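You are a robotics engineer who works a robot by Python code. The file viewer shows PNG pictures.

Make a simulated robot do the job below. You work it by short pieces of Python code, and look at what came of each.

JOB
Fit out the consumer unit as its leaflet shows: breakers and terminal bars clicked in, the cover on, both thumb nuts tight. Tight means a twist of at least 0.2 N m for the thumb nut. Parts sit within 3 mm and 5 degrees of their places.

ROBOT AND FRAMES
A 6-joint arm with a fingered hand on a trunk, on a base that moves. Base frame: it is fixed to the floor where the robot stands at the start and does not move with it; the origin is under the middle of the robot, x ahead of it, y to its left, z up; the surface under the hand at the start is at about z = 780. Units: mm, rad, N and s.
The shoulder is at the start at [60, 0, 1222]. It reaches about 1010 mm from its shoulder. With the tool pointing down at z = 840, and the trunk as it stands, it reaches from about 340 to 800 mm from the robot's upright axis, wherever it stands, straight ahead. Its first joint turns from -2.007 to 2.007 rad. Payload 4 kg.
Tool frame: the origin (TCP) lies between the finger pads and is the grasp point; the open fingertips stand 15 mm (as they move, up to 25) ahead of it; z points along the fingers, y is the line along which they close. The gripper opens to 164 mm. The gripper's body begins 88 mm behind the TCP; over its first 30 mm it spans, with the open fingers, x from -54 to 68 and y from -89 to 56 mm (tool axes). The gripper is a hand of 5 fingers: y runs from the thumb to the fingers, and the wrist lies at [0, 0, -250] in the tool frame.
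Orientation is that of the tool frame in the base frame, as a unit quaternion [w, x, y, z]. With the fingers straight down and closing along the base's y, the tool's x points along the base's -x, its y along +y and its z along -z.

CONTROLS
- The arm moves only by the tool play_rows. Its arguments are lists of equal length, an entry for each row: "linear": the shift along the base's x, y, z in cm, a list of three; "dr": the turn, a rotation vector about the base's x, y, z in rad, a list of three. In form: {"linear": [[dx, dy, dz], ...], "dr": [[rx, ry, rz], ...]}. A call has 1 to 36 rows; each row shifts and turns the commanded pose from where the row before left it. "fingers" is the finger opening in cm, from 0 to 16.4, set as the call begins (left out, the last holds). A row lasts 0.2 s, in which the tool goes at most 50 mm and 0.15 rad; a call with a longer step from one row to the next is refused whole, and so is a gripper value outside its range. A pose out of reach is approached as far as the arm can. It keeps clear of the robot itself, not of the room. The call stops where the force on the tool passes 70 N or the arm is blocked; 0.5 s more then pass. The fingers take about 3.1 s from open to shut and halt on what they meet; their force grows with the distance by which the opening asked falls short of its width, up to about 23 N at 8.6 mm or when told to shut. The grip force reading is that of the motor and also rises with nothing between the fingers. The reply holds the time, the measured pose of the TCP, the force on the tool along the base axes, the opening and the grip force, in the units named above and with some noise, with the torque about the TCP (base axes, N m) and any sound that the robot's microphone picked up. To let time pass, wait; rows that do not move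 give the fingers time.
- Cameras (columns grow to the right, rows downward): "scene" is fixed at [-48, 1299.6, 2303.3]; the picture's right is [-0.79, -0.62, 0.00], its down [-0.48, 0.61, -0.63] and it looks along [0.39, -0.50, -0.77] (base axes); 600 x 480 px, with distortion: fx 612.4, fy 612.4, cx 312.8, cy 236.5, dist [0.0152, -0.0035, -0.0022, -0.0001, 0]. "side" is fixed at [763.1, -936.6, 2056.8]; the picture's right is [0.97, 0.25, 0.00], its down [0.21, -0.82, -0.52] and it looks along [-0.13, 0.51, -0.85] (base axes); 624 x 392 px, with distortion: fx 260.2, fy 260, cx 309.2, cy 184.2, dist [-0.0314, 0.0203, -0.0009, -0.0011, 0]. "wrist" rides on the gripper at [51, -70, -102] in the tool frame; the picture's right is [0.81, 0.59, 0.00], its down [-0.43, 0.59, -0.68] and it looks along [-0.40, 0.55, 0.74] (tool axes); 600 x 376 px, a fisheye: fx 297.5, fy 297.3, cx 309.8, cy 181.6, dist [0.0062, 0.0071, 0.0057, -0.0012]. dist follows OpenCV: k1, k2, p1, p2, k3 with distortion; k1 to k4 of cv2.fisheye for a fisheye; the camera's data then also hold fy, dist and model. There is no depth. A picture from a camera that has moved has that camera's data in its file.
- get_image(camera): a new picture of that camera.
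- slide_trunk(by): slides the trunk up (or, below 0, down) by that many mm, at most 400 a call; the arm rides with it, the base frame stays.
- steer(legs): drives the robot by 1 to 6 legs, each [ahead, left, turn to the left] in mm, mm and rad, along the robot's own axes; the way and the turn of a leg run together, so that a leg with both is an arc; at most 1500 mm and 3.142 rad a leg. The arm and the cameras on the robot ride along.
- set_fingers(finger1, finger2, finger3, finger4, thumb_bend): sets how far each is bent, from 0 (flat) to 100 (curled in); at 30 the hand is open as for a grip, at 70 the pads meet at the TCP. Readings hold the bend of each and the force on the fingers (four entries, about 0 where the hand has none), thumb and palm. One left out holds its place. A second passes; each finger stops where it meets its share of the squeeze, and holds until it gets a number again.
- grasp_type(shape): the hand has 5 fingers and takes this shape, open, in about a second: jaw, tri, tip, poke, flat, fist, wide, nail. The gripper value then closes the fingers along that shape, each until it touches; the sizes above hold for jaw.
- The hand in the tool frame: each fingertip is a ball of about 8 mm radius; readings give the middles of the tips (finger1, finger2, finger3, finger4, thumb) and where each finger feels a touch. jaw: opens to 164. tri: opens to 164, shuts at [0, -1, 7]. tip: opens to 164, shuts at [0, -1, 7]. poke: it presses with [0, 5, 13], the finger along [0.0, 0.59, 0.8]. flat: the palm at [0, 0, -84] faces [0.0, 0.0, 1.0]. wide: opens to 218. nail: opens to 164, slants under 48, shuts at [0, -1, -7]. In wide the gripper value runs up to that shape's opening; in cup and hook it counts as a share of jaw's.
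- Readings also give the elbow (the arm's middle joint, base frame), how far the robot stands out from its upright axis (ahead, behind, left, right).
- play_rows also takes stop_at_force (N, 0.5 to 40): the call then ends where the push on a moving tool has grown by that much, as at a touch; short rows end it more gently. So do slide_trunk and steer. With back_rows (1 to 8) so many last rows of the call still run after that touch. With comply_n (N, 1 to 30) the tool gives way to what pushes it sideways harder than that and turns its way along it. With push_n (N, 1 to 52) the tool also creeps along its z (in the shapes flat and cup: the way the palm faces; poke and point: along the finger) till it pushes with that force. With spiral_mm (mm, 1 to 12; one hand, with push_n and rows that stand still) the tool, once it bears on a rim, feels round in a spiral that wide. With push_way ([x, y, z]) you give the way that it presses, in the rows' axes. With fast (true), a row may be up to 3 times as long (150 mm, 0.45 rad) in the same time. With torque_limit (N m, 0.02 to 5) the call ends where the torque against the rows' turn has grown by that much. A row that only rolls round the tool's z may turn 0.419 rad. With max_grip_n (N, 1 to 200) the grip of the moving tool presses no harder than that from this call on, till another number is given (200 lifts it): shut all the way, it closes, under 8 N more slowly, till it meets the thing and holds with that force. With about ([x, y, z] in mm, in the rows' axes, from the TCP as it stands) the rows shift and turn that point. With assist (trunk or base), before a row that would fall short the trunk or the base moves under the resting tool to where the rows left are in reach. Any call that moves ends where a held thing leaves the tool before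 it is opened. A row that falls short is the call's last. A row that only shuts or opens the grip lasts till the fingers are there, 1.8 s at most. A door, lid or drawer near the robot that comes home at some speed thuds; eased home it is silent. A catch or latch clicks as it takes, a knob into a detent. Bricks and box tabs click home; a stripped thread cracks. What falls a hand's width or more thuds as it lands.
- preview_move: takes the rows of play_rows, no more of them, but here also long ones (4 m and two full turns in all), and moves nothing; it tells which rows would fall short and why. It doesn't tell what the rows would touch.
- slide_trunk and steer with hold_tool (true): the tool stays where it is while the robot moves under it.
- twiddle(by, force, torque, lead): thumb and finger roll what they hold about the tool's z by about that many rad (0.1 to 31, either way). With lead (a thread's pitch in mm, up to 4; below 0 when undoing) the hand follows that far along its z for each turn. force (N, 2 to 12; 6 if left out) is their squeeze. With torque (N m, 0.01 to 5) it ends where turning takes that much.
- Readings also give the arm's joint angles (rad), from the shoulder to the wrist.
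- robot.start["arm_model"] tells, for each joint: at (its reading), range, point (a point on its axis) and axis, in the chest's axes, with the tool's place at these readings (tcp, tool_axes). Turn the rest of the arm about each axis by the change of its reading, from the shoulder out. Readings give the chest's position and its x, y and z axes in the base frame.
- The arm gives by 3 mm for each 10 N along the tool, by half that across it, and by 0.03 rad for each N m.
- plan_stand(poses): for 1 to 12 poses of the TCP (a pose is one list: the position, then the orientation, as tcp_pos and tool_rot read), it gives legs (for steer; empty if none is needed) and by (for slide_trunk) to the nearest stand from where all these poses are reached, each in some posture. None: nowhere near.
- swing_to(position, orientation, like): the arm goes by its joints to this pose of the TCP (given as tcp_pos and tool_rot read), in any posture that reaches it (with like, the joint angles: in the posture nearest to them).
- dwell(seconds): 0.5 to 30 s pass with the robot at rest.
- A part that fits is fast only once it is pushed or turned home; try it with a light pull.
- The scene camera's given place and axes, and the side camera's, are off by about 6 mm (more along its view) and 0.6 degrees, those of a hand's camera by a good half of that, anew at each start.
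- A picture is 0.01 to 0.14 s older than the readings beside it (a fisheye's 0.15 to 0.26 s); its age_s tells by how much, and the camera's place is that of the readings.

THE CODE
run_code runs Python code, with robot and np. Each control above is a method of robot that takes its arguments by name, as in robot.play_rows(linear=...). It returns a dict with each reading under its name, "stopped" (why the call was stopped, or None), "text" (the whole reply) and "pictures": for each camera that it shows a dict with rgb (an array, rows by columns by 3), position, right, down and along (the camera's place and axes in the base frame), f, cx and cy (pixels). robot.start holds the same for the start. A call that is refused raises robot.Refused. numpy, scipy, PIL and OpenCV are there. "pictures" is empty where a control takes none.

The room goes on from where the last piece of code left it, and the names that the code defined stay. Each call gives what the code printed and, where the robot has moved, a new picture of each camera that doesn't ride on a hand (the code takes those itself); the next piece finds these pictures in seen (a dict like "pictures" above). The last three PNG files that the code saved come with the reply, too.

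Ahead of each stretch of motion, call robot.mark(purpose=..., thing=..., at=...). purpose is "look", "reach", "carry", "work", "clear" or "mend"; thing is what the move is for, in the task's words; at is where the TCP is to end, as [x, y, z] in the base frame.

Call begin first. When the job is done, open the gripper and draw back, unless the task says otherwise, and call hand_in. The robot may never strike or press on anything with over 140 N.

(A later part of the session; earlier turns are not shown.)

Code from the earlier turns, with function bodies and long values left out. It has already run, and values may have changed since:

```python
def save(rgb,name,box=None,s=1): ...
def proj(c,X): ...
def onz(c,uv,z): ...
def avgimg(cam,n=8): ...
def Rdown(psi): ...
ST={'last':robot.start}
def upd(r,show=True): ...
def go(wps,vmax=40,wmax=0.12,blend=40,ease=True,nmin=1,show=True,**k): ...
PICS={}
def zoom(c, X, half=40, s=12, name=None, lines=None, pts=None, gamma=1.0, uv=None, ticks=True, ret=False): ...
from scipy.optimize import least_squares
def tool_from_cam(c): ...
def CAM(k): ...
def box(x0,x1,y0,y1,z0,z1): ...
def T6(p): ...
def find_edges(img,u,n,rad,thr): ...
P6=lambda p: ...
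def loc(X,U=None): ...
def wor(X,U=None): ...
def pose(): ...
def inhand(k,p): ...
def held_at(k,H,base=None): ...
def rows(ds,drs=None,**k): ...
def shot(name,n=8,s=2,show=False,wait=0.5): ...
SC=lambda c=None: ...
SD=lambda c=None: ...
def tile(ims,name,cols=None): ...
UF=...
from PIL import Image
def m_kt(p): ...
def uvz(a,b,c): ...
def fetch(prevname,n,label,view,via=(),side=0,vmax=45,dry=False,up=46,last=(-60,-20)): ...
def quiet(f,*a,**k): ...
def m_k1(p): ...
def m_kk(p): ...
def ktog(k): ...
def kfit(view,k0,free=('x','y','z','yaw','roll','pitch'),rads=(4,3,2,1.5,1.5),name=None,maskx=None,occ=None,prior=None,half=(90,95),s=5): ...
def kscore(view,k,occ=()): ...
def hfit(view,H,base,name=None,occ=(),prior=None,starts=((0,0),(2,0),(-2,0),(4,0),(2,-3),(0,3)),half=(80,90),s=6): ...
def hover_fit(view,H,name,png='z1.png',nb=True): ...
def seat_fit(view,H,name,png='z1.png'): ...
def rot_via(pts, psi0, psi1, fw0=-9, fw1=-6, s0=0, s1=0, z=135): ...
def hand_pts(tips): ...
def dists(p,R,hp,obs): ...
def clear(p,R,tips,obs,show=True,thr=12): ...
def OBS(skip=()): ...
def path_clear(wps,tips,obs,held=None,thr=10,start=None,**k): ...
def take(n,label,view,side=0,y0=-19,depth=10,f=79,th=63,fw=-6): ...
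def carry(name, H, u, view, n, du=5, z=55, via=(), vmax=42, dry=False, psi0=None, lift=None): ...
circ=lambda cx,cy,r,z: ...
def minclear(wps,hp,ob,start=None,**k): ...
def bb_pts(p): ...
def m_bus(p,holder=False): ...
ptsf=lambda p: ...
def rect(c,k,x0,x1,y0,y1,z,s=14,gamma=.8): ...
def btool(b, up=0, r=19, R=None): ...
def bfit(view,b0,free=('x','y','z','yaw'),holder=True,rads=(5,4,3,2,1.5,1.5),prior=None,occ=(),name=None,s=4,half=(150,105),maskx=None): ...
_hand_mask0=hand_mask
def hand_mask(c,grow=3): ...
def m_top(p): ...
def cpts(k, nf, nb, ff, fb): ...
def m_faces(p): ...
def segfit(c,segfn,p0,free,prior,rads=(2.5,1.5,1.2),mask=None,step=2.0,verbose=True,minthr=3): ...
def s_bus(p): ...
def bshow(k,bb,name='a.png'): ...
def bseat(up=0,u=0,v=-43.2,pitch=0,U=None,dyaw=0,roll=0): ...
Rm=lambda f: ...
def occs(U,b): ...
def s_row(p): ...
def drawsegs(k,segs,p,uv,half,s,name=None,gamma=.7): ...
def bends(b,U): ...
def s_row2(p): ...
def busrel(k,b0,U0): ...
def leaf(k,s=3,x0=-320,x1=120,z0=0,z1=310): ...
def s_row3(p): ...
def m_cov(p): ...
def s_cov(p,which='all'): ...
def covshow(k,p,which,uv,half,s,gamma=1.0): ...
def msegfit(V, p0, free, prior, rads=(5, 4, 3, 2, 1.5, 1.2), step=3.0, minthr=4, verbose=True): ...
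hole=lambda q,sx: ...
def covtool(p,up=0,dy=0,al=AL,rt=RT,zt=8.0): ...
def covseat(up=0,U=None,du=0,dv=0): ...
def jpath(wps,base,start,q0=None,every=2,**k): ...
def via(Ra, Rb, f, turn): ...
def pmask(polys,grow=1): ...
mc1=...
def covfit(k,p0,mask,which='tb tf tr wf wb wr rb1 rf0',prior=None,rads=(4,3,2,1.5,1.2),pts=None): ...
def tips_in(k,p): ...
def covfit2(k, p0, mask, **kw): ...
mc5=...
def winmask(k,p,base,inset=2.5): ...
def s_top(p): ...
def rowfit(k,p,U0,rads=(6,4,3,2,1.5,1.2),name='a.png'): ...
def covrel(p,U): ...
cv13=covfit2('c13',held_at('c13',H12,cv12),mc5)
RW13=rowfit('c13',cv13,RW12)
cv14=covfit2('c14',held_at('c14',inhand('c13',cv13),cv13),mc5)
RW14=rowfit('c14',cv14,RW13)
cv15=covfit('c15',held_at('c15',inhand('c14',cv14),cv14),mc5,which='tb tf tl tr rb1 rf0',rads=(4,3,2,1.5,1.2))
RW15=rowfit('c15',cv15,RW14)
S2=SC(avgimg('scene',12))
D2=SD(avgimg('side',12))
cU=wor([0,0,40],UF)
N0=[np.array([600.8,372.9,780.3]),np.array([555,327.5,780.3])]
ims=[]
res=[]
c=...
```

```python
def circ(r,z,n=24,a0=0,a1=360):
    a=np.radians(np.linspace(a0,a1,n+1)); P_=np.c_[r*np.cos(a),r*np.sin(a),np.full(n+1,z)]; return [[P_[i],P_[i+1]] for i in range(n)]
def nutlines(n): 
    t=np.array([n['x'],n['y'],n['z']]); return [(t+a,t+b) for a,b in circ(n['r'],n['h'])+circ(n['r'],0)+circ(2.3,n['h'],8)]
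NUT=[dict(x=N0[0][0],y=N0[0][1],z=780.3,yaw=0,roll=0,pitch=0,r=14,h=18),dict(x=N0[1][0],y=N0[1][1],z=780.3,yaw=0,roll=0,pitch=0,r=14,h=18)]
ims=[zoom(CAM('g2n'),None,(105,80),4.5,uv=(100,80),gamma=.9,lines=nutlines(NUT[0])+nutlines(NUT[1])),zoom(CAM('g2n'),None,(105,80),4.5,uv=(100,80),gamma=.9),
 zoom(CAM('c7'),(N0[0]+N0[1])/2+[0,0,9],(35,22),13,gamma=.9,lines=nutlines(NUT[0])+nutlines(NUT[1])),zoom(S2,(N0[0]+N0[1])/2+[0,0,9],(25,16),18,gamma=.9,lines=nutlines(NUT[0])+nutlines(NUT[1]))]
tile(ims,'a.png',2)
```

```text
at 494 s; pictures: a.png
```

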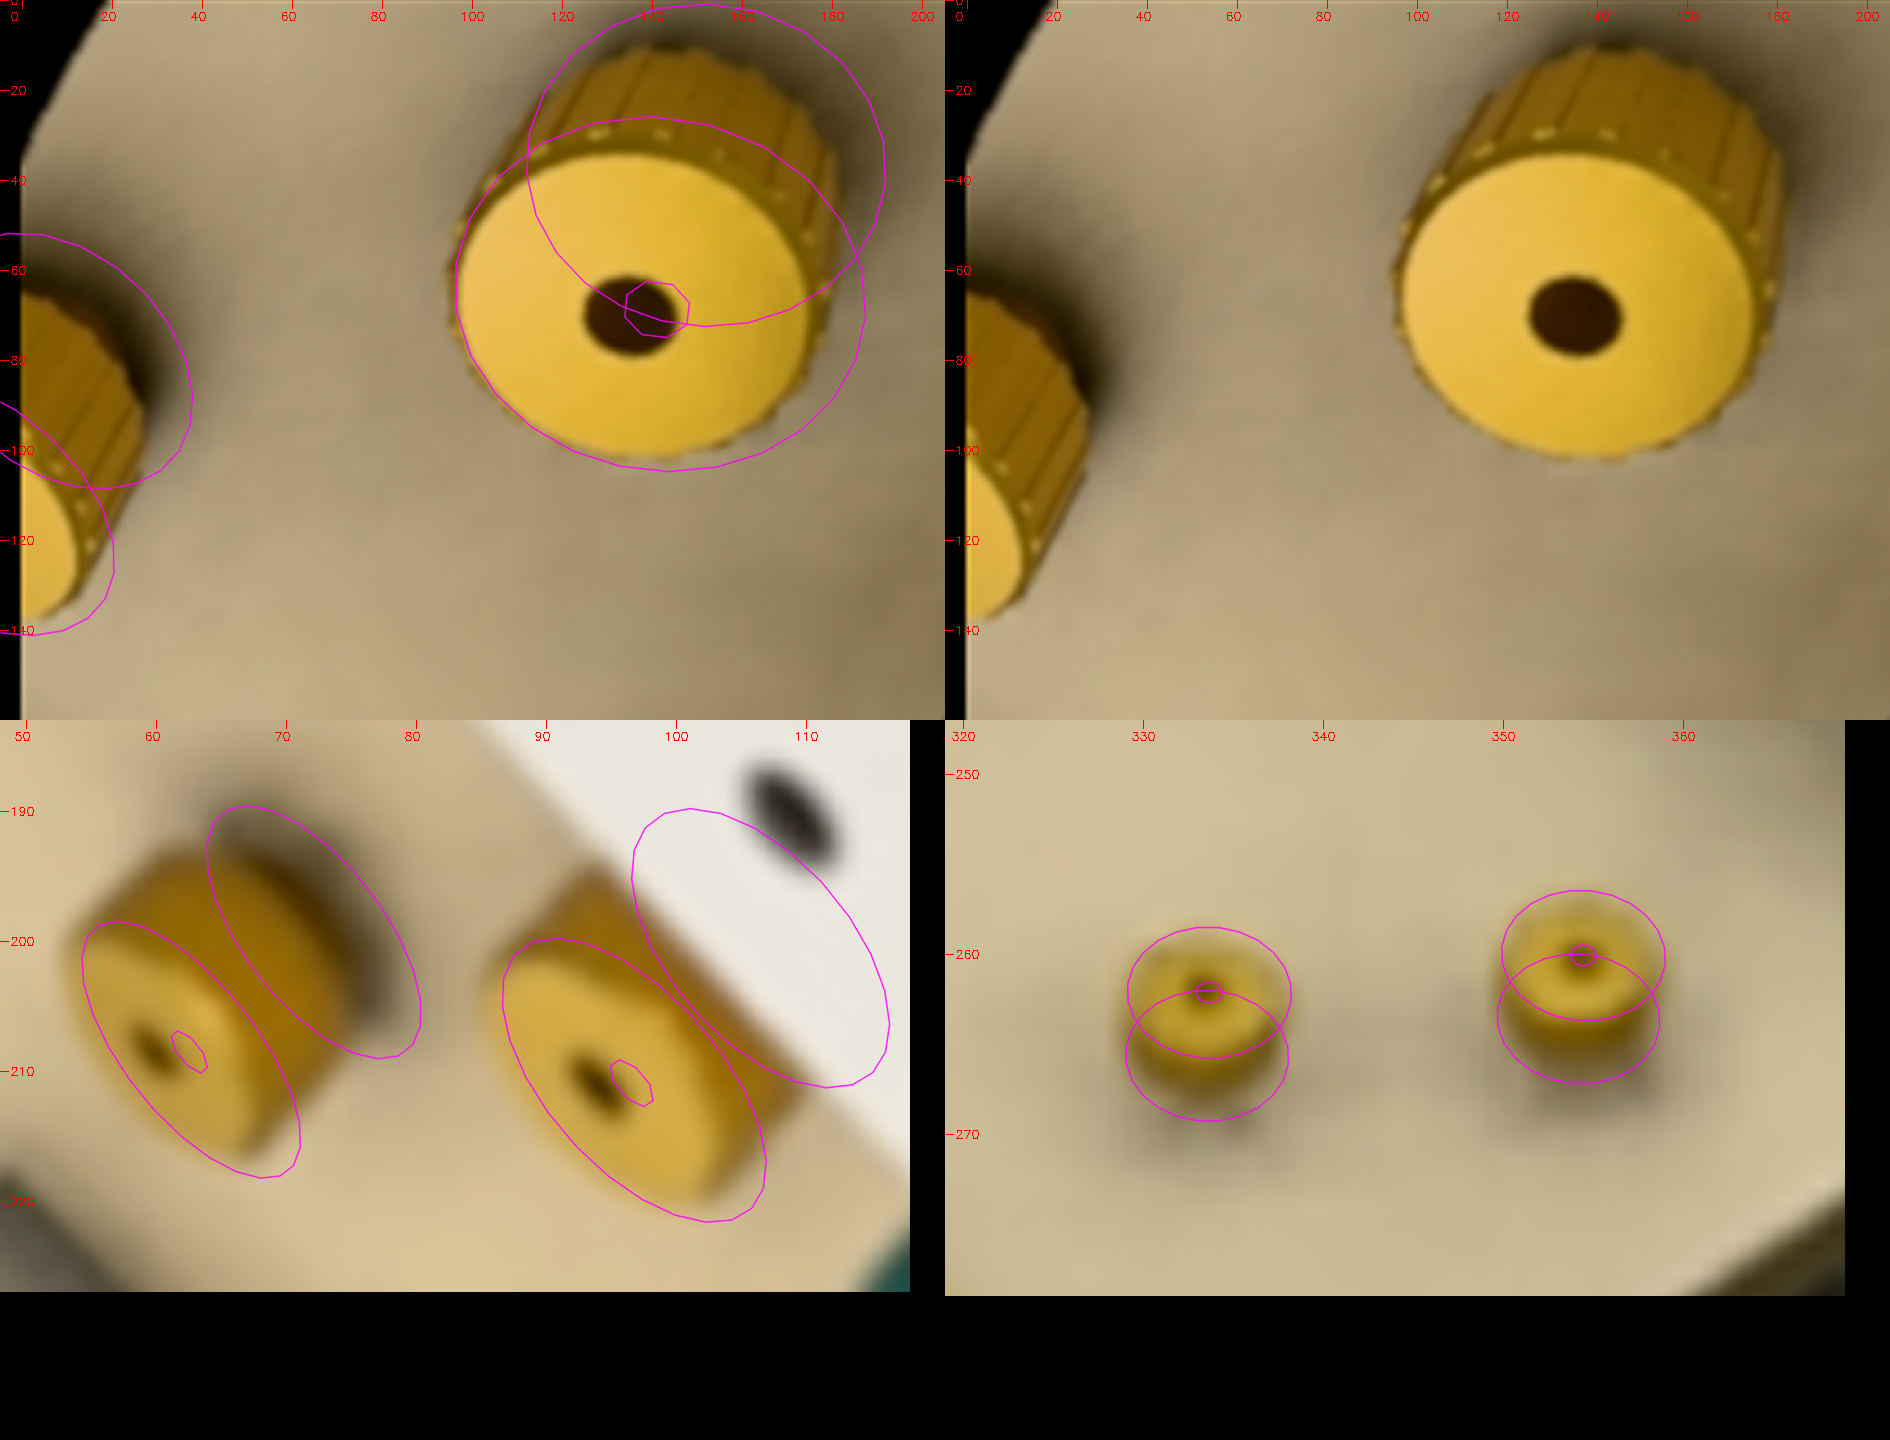

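```python
def vis_arc(n,c,r,z,half=70,m=10):
    d=np.array(CAM(c)['position'])-[n['x'],n['y'],n['z']]; a=np.degrees(np.arctan2(d[1],d[0]))-n['yaw']; return circ(r,z,m,a-half,a+half)
def polyfit_circ(c,X0,r0,z,rad=3,a0=0,a1=360,n=72,mask=None,thr=4):
    # edge points of a horizontal circle, back-projected to the plane z
    c=CAM(c); X=np.array(X0[:2],float); r=r0; a=np.radians(np.linspace(a0,a1,n,endpoint=False)); D=np.c_[np.cos(a),np.sin(a)]
    for rd in(rad,rad*.6,1.5):
        P_=np.c_[X+r*D,np.full(n,z)]; u=proj(c,P_); T_=proj(c,P_+np.c_[-D[:,1],D[:,0],0*a]*1e-2)-u; T_/=np.linalg.norm(T_,axis=1)[:,None]; nn=np.c_[-T_[:,1],T_[:,0]]
        ok=(u[:,0]>5)&(u[:,0]<c['rgb'].shape[1]-6)&(u[:,1]>5)&(u[:,1]<c['rgb'].shape[0]-6)
        if mask is not None: ok&=~mask[np.clip(u[:,1].round().astype(int),0,375),np.clip(u[:,0].round().astype(int),0,599)]
        k,off,g=find_edges(c['rgb'].astype(np.float32),u[ok],nn[ok],rd,thr); E=(u[ok]+off[:,None]*nn[ok])[k]
        W=np.array([onz(c,e,z)[:2] for e in E]); s=least_squares(lambda x:np.linalg.norm(W-x[:2],axis=1)-x[2],np.r_[X,r],loss='cauchy',f_scale=.15); X,r=s.x[:2],s.x[2]
    return X,r,len(W),np.median(np.abs(s.fun))
for z in(796,798,800):
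    h0=onz(CAM('g2n'),(135.3,70),z); print(z,h0,polyfit_circ('g2n',h0,12.2,z),polyfit_circ('g2n',h0,3.1,z), onz(CAM('c7'),(94,211.2),z),onz(S2,(333.4,262.2),z))
for k in['g2a','g2b','g2m','g2p','g2l','g2k','g2c']:
    print(k,proj(CAM(k),N0[0]+[0,0,18]).round(),proj(CAM(k),N0[1]+[0,0,18]).round(),loc(np.array(CAM(k)['position']),UF).round())
print(loc(np.array(CAM('g2n')['position']),UF),loc(N0[0],UF))
tile([zoom(CAM(k),(N0[0]+N0[1])/2+[0,0,9],(75,50),6,gamma=.8) for k in('g2a','g2b','g2l','g2k')],'a.png',2)
```

```text
796 [599.84 369.95 796.  ] (array([599.78, 369.82]), np.float64(12.332278526592415), 72, np.float64(0.02845092063101351)) (array([599.82, 369.76]), np.float64(3.281323893044929), 72, np.float64(0.02294149942350776)) [596.78 365.36 796.  ] [602.21 372.26 796.  ]
798 [599.57 371.41 798.  ] (array([599.51, 371.27]), np.float64(12.01549450316048), 72, np.float64(0.025447894167862195)) (array([599.54, 371.21]), np.float64(3.1978246454246837), 72, np.float64(0.01830871138588841)) [597.75 368.65 798.  ] [601.35 373.5  798.  ]
800 [599.3  372.86 800.  ] (array([599.24, 372.73]), np.float64(11.696285023981446), 72, np.float64(0.02520223682028888)) (array([599.28, 372.67]), np.float64(3.1130545977872144), 72, np.float64(0.02132015840606538)) [598.71 371.95 800.  ] [600.48 374.73 800.  ]
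g2a [333. 197.] [245. 188.] [-346. -188.  172.]
g2b [337. 239.] [233. 233.] [-353. -176.  130.]
g2m [140.  59.] [  3. 100.] [-360.  -61.  108.]
g2p [137.  51.] [-11.  97.] [-353.  -56.  100.]
g2l [707. -46.] [682. -67.] [  24. -175.  150.]
g2k [876.  65.] [854.  26.] [ -11. -162.  125.]
g2c [719. -14.] [691. -39.] [  22. -158.  161.]
[-352.66  -59.7    93.8 ] [-303.64  -35.54    0.49]
at 494 s; pictures: a.png
```

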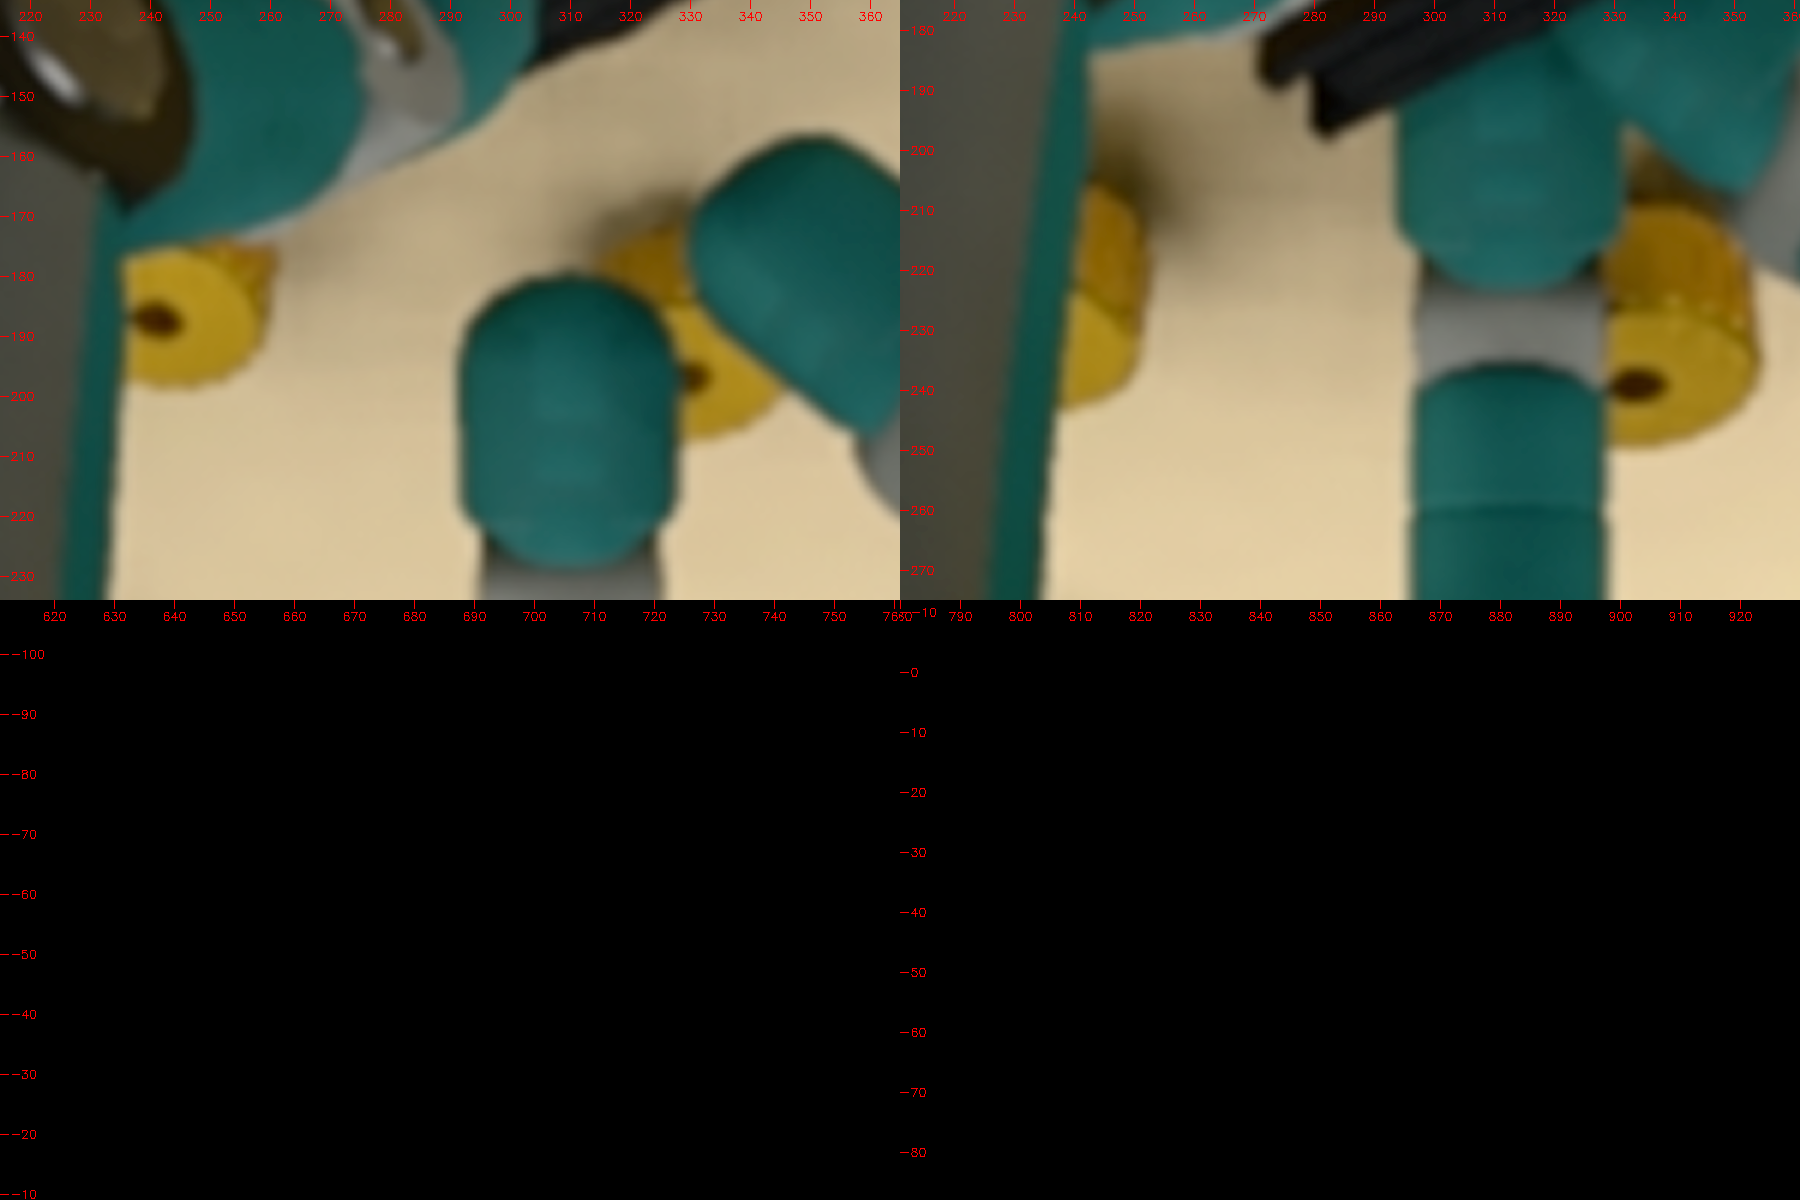

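```python
def tri_n(obs):
    f=lambda X:np.concatenate([(proj(CAM(c),X)-np.array(u))*np.linalg.norm(X-CAM(c)['position'])/CAM(c)['f']*w for c,u,w in obs]); s=least_squares(f,np.array([590,350,800.])); return s.x,s.fun.round(1)
a0=tri_n([('g2n',(135.3,70),1),('g2a',(329.3,197),1),('g2b',(332.7,238.2),1),('c7',(94,211.2),.6),(S2,(333.4,262.2),.5)])
a1=tri_n([('g2a',(240.8,187.3),1),('c7',(60,208.6),.6),(S2,(354.3,260.3),.5)])
print(a0,a1)
zt=a0[0][2]; X,r,_,_=polyfit_circ('g2n',onz(CAM('g2n'),(135.3,70),zt),12,zt); print(X,r)
c=CAM('g2n'); d=np.array(c['position'])[:2]-X; az=np.degrees(np.arctan2(d[1],d[0]))
L_=[]
for z,col in((zt-1,(0,255,255)),(zt-12,(255,0,255)),(zt-14,(0,255,0)),(zt-16,(255,0,0)),(780.3,(0,0,255))):
    L_+=[(np.r_[X,0]+a,np.r_[X,0]+b,col) for a,b in circ(r+0.6,z,10,az-75,az+75)]
zoom(c,None,(55,55),9,uv=(140,52),gamma=.6,lines=L_,name='a.png');
```

```text
(array([599.24, 371.25, 798.13]), array([-0.4,  0.1,  0.3, -0.1,  0.5,  0.3,  0.9, -0.3,  1.5, -0.2])) (array([552.37, 327.03, 799.89]), array([ 0.7,  0.2,  0.1, -0.3,  1.5, -0.4]))
[599.49 371.37] 11.991683341682823
a.png origin (85, -3) scale 9
at 494 s; pictures: a.png
```

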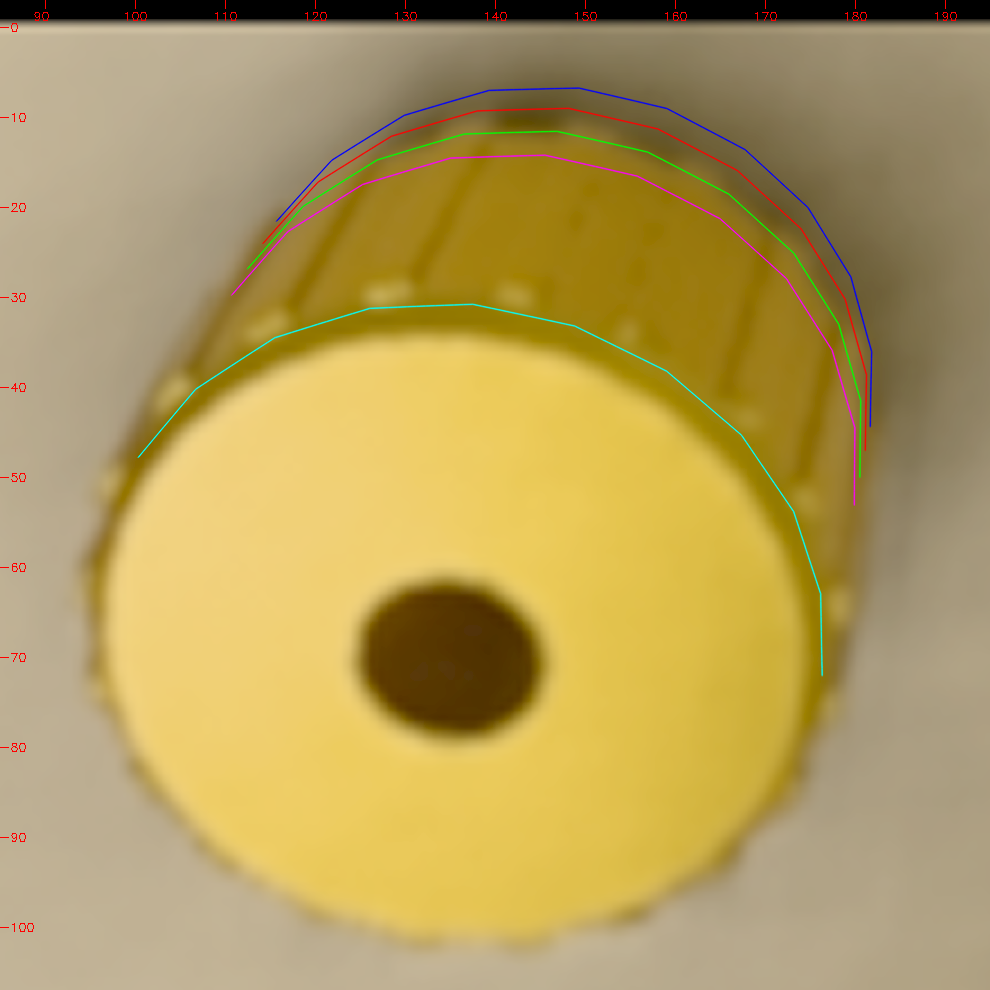

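```python
NUT=[dict(x=599.4,y=371.3,zt=798.2),dict(x=552.6,y=326.2,zt=798.2)]
def tipsJ(r,z=7): return [[r*np.cos(a),r*np.sin(a),z] for a in np.radians([-18,54,126,198,270])]
cvS=dict(cv15)
def OBS2(extra=()):
    o=OBS(); p=cvS
    o['cover']=([box(-160.6,160.6,-85,85,0,76.2),box(-109.3,109.3,31,45.3,76,88.6)],P6(UF))
    for i,n in enumerate(extra): o['nut%d'%i]=([box(-13,13,-13,13,-18,0)],P6(dict(x=n['x'],y=n['y'],z=n['zt'],yaw=UF['yaw'],roll=0,pitch=0)))
    return o
p,R=pose(); p1=p+uvz(-8,0,22); p2=wor([-45,35,140],UF); R2=Rdown(-85)
robot.mark(purpose='clear',thing='cover',at=[float(a) for a in p2])
upd(robot.set_fingers(finger2=48,finger3=48,thumb_bend=54)); print(ST['last']['fingertips'])
wps=[(p+[0,0,26],R),(p2,R2)]
path_clear(wps,ST['last']['fingertips'],OBS2(),thr=6,vmax=18,wmax=.12,blend=12)
go(wps,vmax=18,wmax=.12,blend=12)
c=shot('n0',wait=0,show=True)
```

```text
t 496.3 tcp [622.   52.7 865.4] psi -104.4 z [-0.3   0.08 -0.95] F [-1.2  1.   0.4] M [-0.05 -0.01  0.  ] open 98.1 grip 0.6 ff [0.0, 0.1, 0.0, 0.1, 1.0, 0.1] stop None
   >> mean force: [-0.02, 0.11, -0.25] | touch: [-, -, -, -, [0.0, -32.8, 5.2]]
[[112.1, -35.6, -11.5], [31.0, 43.3, 7.2], [-31.1, 43.1, 7.1], [-111.4, -36.5, -10.1], [0.0, -40.6, 7.1]]
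path: [('cover', 'th', 2.4, 0)] of 7
t 498.4 tcp [607.6 105.6 919.5] psi -84.9 z [ 0.  0. -1.] F [-0.3  0.2 -0.1] M [-0.01  0.01  0.  ] open 98.1 grip 0.1 ff [0.0, 0.0, 0.0, 0.0, 0.1, 0.0] stop None
   >> joints allow a turn about the tool's z of: [3.491, -2.443]
n0 rest tcp [607.29 105.15 916.75] psi -85.02 z [ 4.9 -1.8]
at 498 s; pictures: scene, side, n0.png
```

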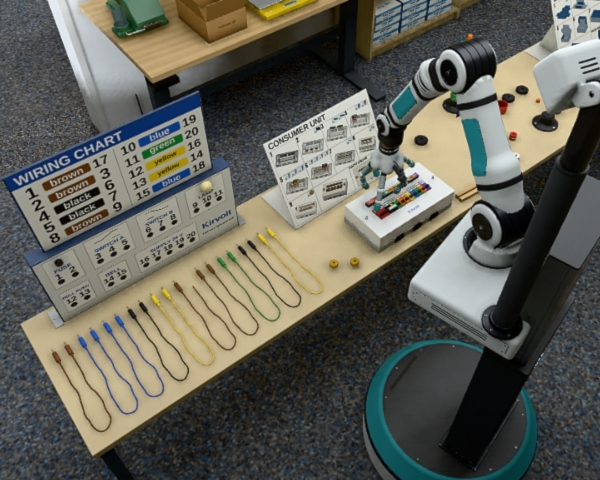

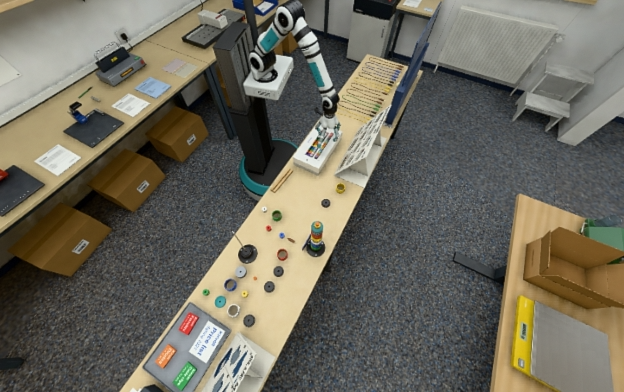

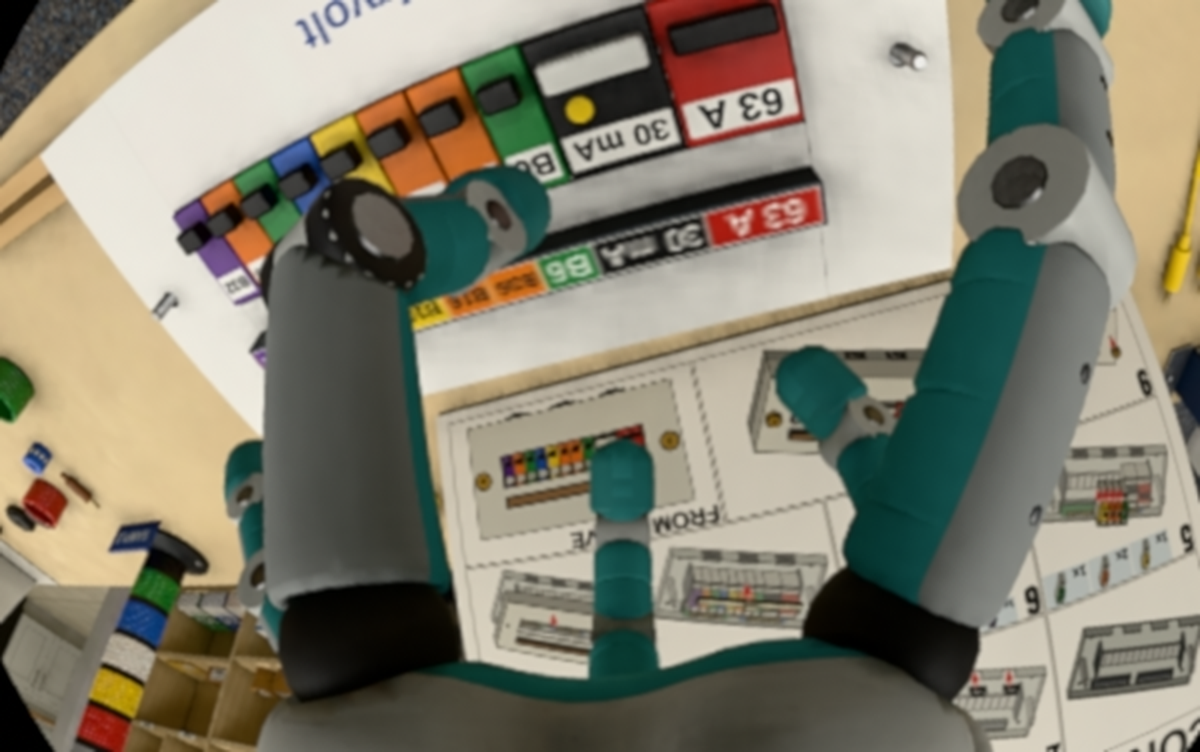

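```python
cvn0=covfit('n0',cv15,mc1,which='tb tf tl tr rb1 rf0 rl',rads=(6,4,3,2,1.5,1.2)); covrel(cvn0,UF)
t,Rc=T6(P6(cvn0)); c=CAM('n0'); ims=[]
for sx in(-1,1):
    h=t+Rc@hole(cvn0,sx); L_=[(h+a,h+b,(0,255,255)) for a,b in circ(3.7,0,12)]+[(h+a,h+b) for a,b in circ(2.5,13,12)]
    ims+=[zoom(c,h+[0,0,6],(18,14),22,lines=L_),zoom(c,h+[0,0,6],(18,14),22)]
tile(ims,'a.png',2)
```

```text
cost 16.3 x=564.64(0.26) y=67.64(0.25) z=804.87(0.26) yaw=-103.72(0.11) roll=0.44(0.16) pitch=-0.08(0.20) off: [(0, 4, 45, -0.9), (0, 6, 2, -0.6)]
[[-0.  0.  0. -0.  0. -0.]]
holes L [-141.96    2.98   71.47] R [144.18   5.36  71.85] window mid [ 1.17 -4.01 73.8 ] rot [ 0.44 -0.07  0.48]
at 498 s; pictures: a.png
```

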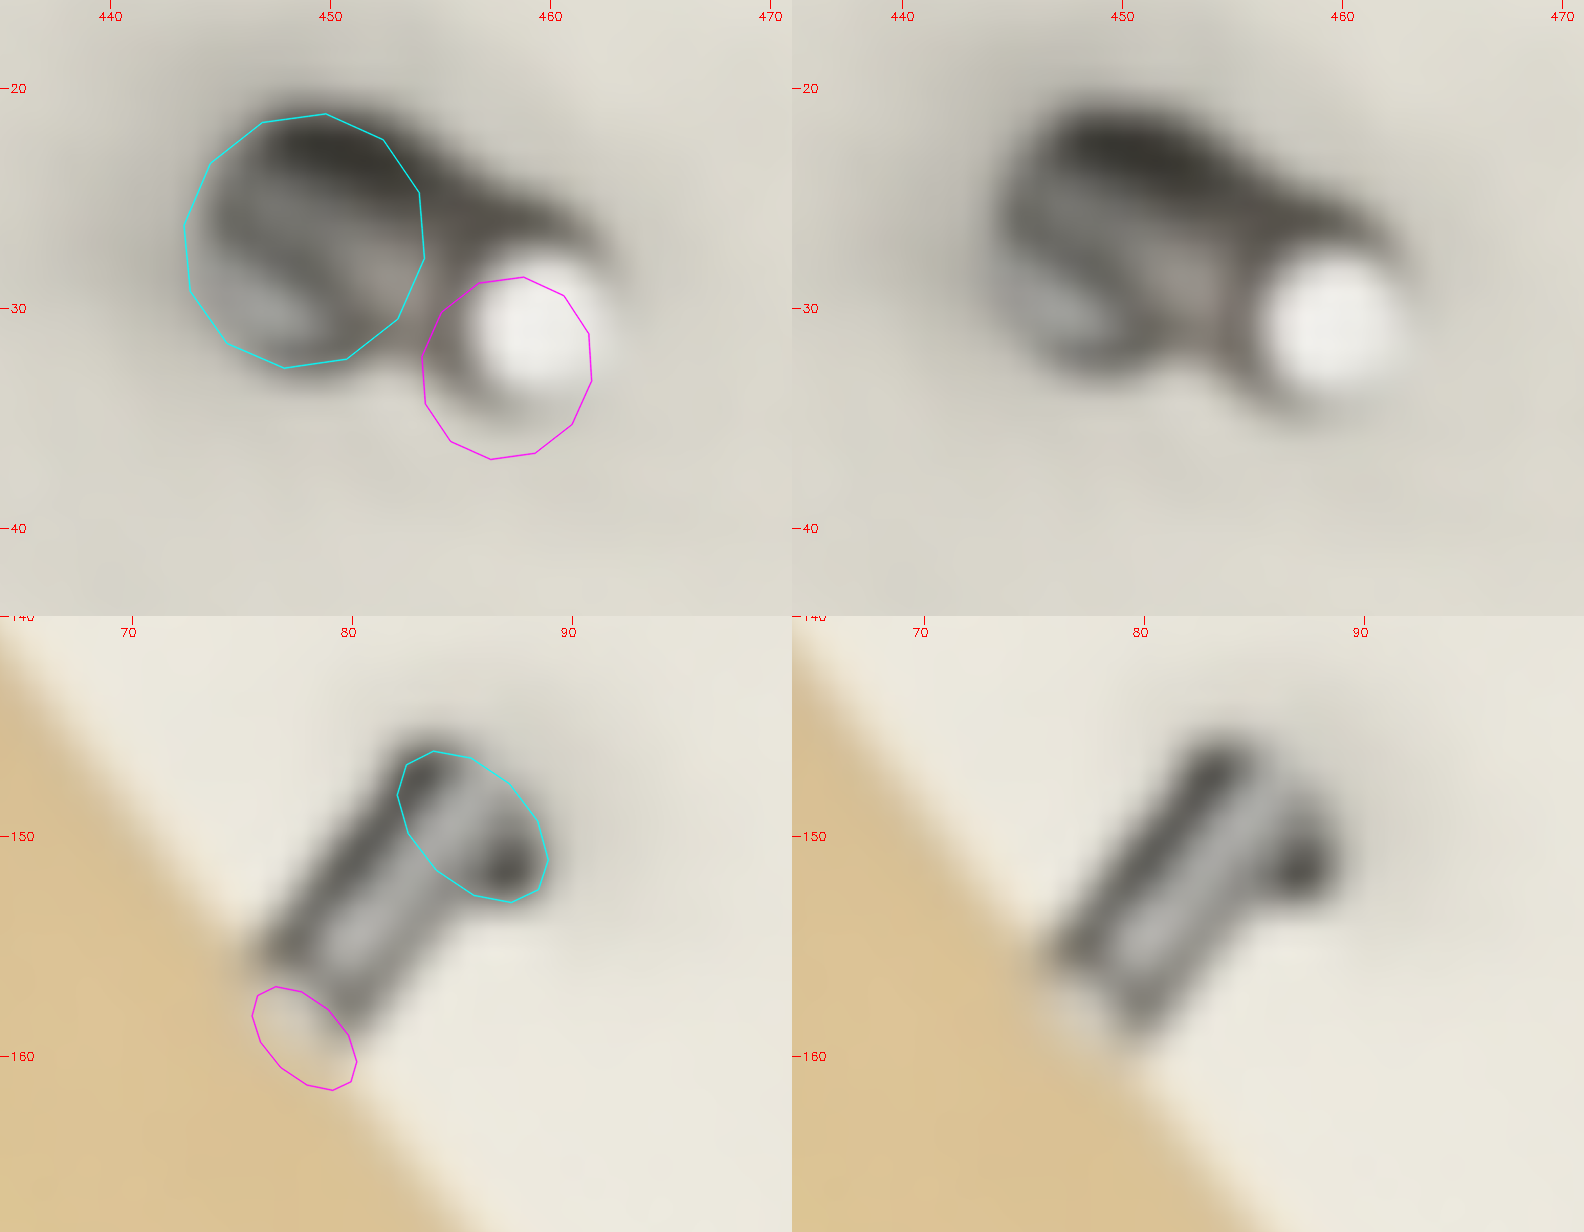

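```python
n=NUT[1]; pn=np.array([n['x'],n['y'],n['zt']+1.5]); Rn=Rdown(-20)
robot.mark(purpose='reach',thing='thumb nut',at=[float(a) for a in pn])
p,R=pose(); wps=[(wor([-205,-50,128],UF),Rdown(-35)),(pn+[0,0,62],Rn),(pn+[0,0,32],Rn)]
for r_ in(90,55,30): path_clear(wps,tipsJ(r_),OBS2(NUT),thr=15,vmax=25,wmax=.13,blend=35)
clear(pn,Rn,tipsJ(29),OBS2(NUT),thr=30)
```

```text
path: [('unit', 'th', 9.1, 12), ('cover', 'th', -8.8, 11)] of 13
path: [('cover', 'th', 6.7, 12)] of 13
path: [] of 13
clear: [('unit', 'th', 28.1), ('cover', 'th', 18.4), ('nut0', 'f3', 6.6), ('nut1', 'f1', 7.3), ('nut1', 'f2', 4.2), ('nut1', 'f3', 2.7), ('nut1', 'f4', 5.5), ('nut1', 'th', 7.9)]
at 498 s; pictures: none, as the robot has not moved
```

```python
upd(robot.grasp_type(shape='jaw'))
go(wps,vmax=21,wmax=.12,blend=35,fingers=4.2)
c=shot('n1',wait=0.5,show=True); print(ST['last']['fingertips'])
```

```text
t 499.3 tcp [607.6 105.9 920. ] psi -85.1 z [ 0.  0. -1.] F [ 0.3 -0.1  0.1] M [0.01 0.02 0.01] open 154.5 grip 0.0 ff [0.0, 0.1, 0.1, 0.0, 0.0, 0.1] stop None
t 503.5 tcp [551.2 325.4 830.6] psi -20.1 z [-0.01 -0.   -1.  ] F [-0.2  0.4 -0.3] M [-0.03  0.01  0.02] open 42.6 grip 0.1 ff [0.0, 0.0, 0.0, 0.1, 0.1, 0.0] stop None
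   >> joints allow a turn about the tool's z of: [4.189, -1.92]
t 504.0 tcp [551.3 325.6 830.8] psi -20.1 z [-0.01 -0.   -1.  ] F [ 1.  -0.2  0.3] M [-0.01 -0.01 -0.01] open 42.6 grip 0.2 ff [0.0, 0.1, 0.0, 0.0, 0.1, 0.0] stop None
   >> mean force: [-0.56, -0.33, -0.45]
n1 rest tcp [552.56 323.68 830.77] psi -20.28 z [-4.7 -4.2]
[[26.9, -8.8, 7.1], [17.7, 23.6, 7.2], [-17.1, 22.4, 5.9], [-26.7, -9.6, 5.4], [-0.9, -28.6, 5.2]]
at 504 s; pictures: scene, side, n1.png
```

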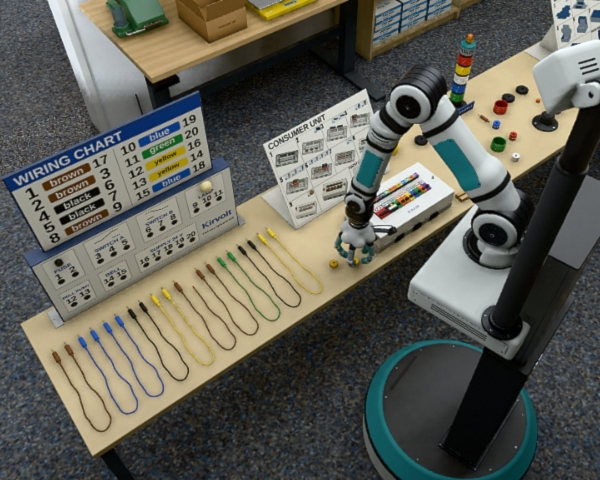

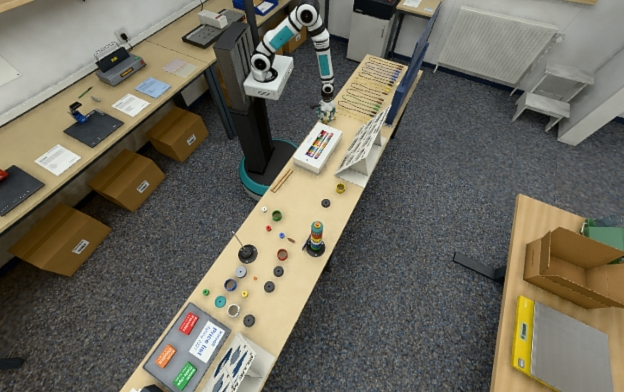

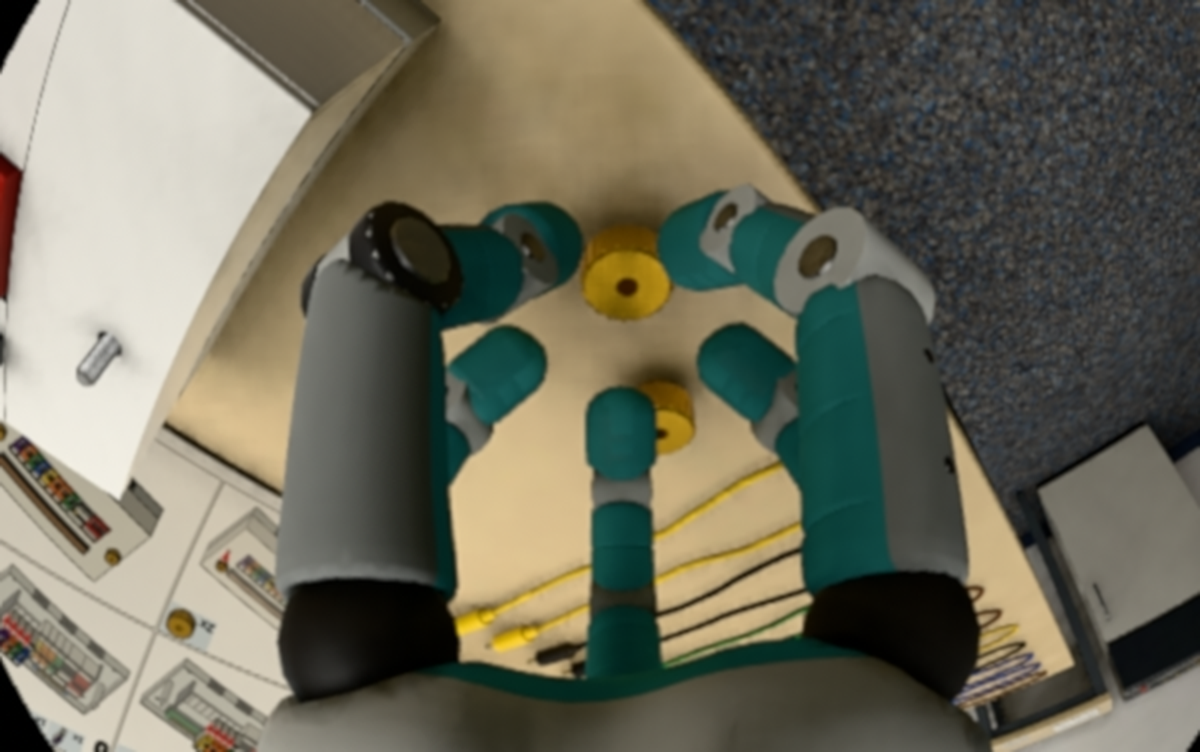

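```python
def nutfit(k,uv,z,mask=None,name='a.png'):
    c=CAM(k); h0=onz(c,uv,z); Xh,rh,_,_=polyfit_circ(c,h0,3.2,z,rad=2.5,n=36); X,r,n_,e=polyfit_circ(c,Xh,12.0,z,rad=2.5,mask=mask)
    print('hole',Xh.round(2),round(rh,2),'rim',X.round(2),round(r,2),n_,round(e,3))
    zoom(c,np.r_[X,z],(45,40),9,gamma=.8,lines=[(np.r_[X,0]+a,np.r_[X,0]+b) for a,b in circ(r,z)]+[(np.r_[X,0]+a,np.r_[X,0]+b,(0,255,255)) for a,b in circ(12.8,z-14)],name=name,ret=True)
    return X,r
X,r=nutfit('n1',(313.5,143.5),798.2); print(tool_from_cam(CAM('n1'))[0])
```

```text
hole [556.15 328.05] 3.01 rim [556.28 328.12] 12.14 72 0.11
[552.56 323.68 830.77]
at 504 s; pictures: a.png
```

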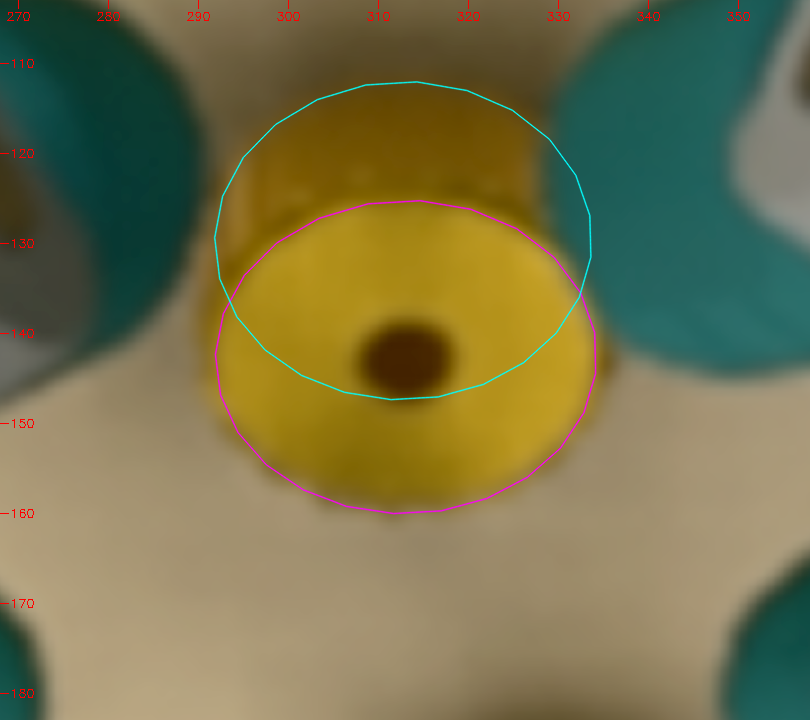

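```python
X,r=nutfit('n1',(313.5,143.5),799.5)
pn=np.r_[X,800.0]
go([(pn+[0,0,18],Rn),(pn,Rn)],vmax=7,blend=8,stop_at_force=3)
r=upd(robot.play_rows(linear=[[0,0,0]],dr=[[0,0,0]],fingers=0,max_grip_n=12))
c=shot('n2',wait=0.5,show=True); print(ST['last']['fingertips'])
```

```text
hole [555.42 327.54] 2.98 rim [555.55 327.61] 12.03 72 0.127
t 506.0 tcp [554.1 328.6 800.9] psi -19.7 z [-0.  0. -1.] F [-0.4  0.5  0.8] M [-0.04 -0.03 -0.06] open 42.4 grip 0.0 ff [0.1, 0.0, 0.0, 0.1, 0.1, 0.0] stop None
   >> joints allow a turn about the tool's z of: [4.189, -1.92]
t 507.3 tcp [554.2 328.9 800.8] psi -19.7 z [-0.  0. -1.] F [-0.3  0.1  0.1] M [-0.01  0.04 -0.02] open 21.2 grip 12.6 ff [6.9, 6.7, 6.5, 6.9, 6.4, 0.0] stop None
   >> mean force: [-0.09, -0.14, 0.05] | touch: [[12.3, -4.5, 7.1], [7.3, 10.3, 7.0], [-7.2, 10.6, 6.1], [-12.7, -4.2, 6.7], [0.9, -12.7, 6.3]] | joints allow a turn about the tool's z of: [4.189, -1.92]
t 507.8 tcp [554.2 329.1 800.9] psi -19.7 z [-0.  0. -1.] F [-0.4 -0.9 -0.2] M [ 0.    0.01 -0.03] open 21.0 grip 12.2 ff [11.2, 10.8, 11.1, 10.4, 11.4, 0.0] stop None
   >> mean force: [-0.09, 0.11, 0.2] | touch: [[12.0, -3.8, 6.0], [7.2, 10.2, 5.9], [-6.9, 11.3, 5.4], [-12.0, -4.4, 6.2], [0.8, -13.0, 6.0]]
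n2 rest tcp [553.84 329.09 800.28] psi -19.68 z [1.  2.3]
[[18.0, -5.2, 5.9], [11.0, 13.9, 6.7], [-10.4, 15.1, 6.2], [-17.4, -6.4, 5.7], [0.4, -18.3, 7.1]]
at 508 s; pictures: scene, side, a.png, n2.png
```

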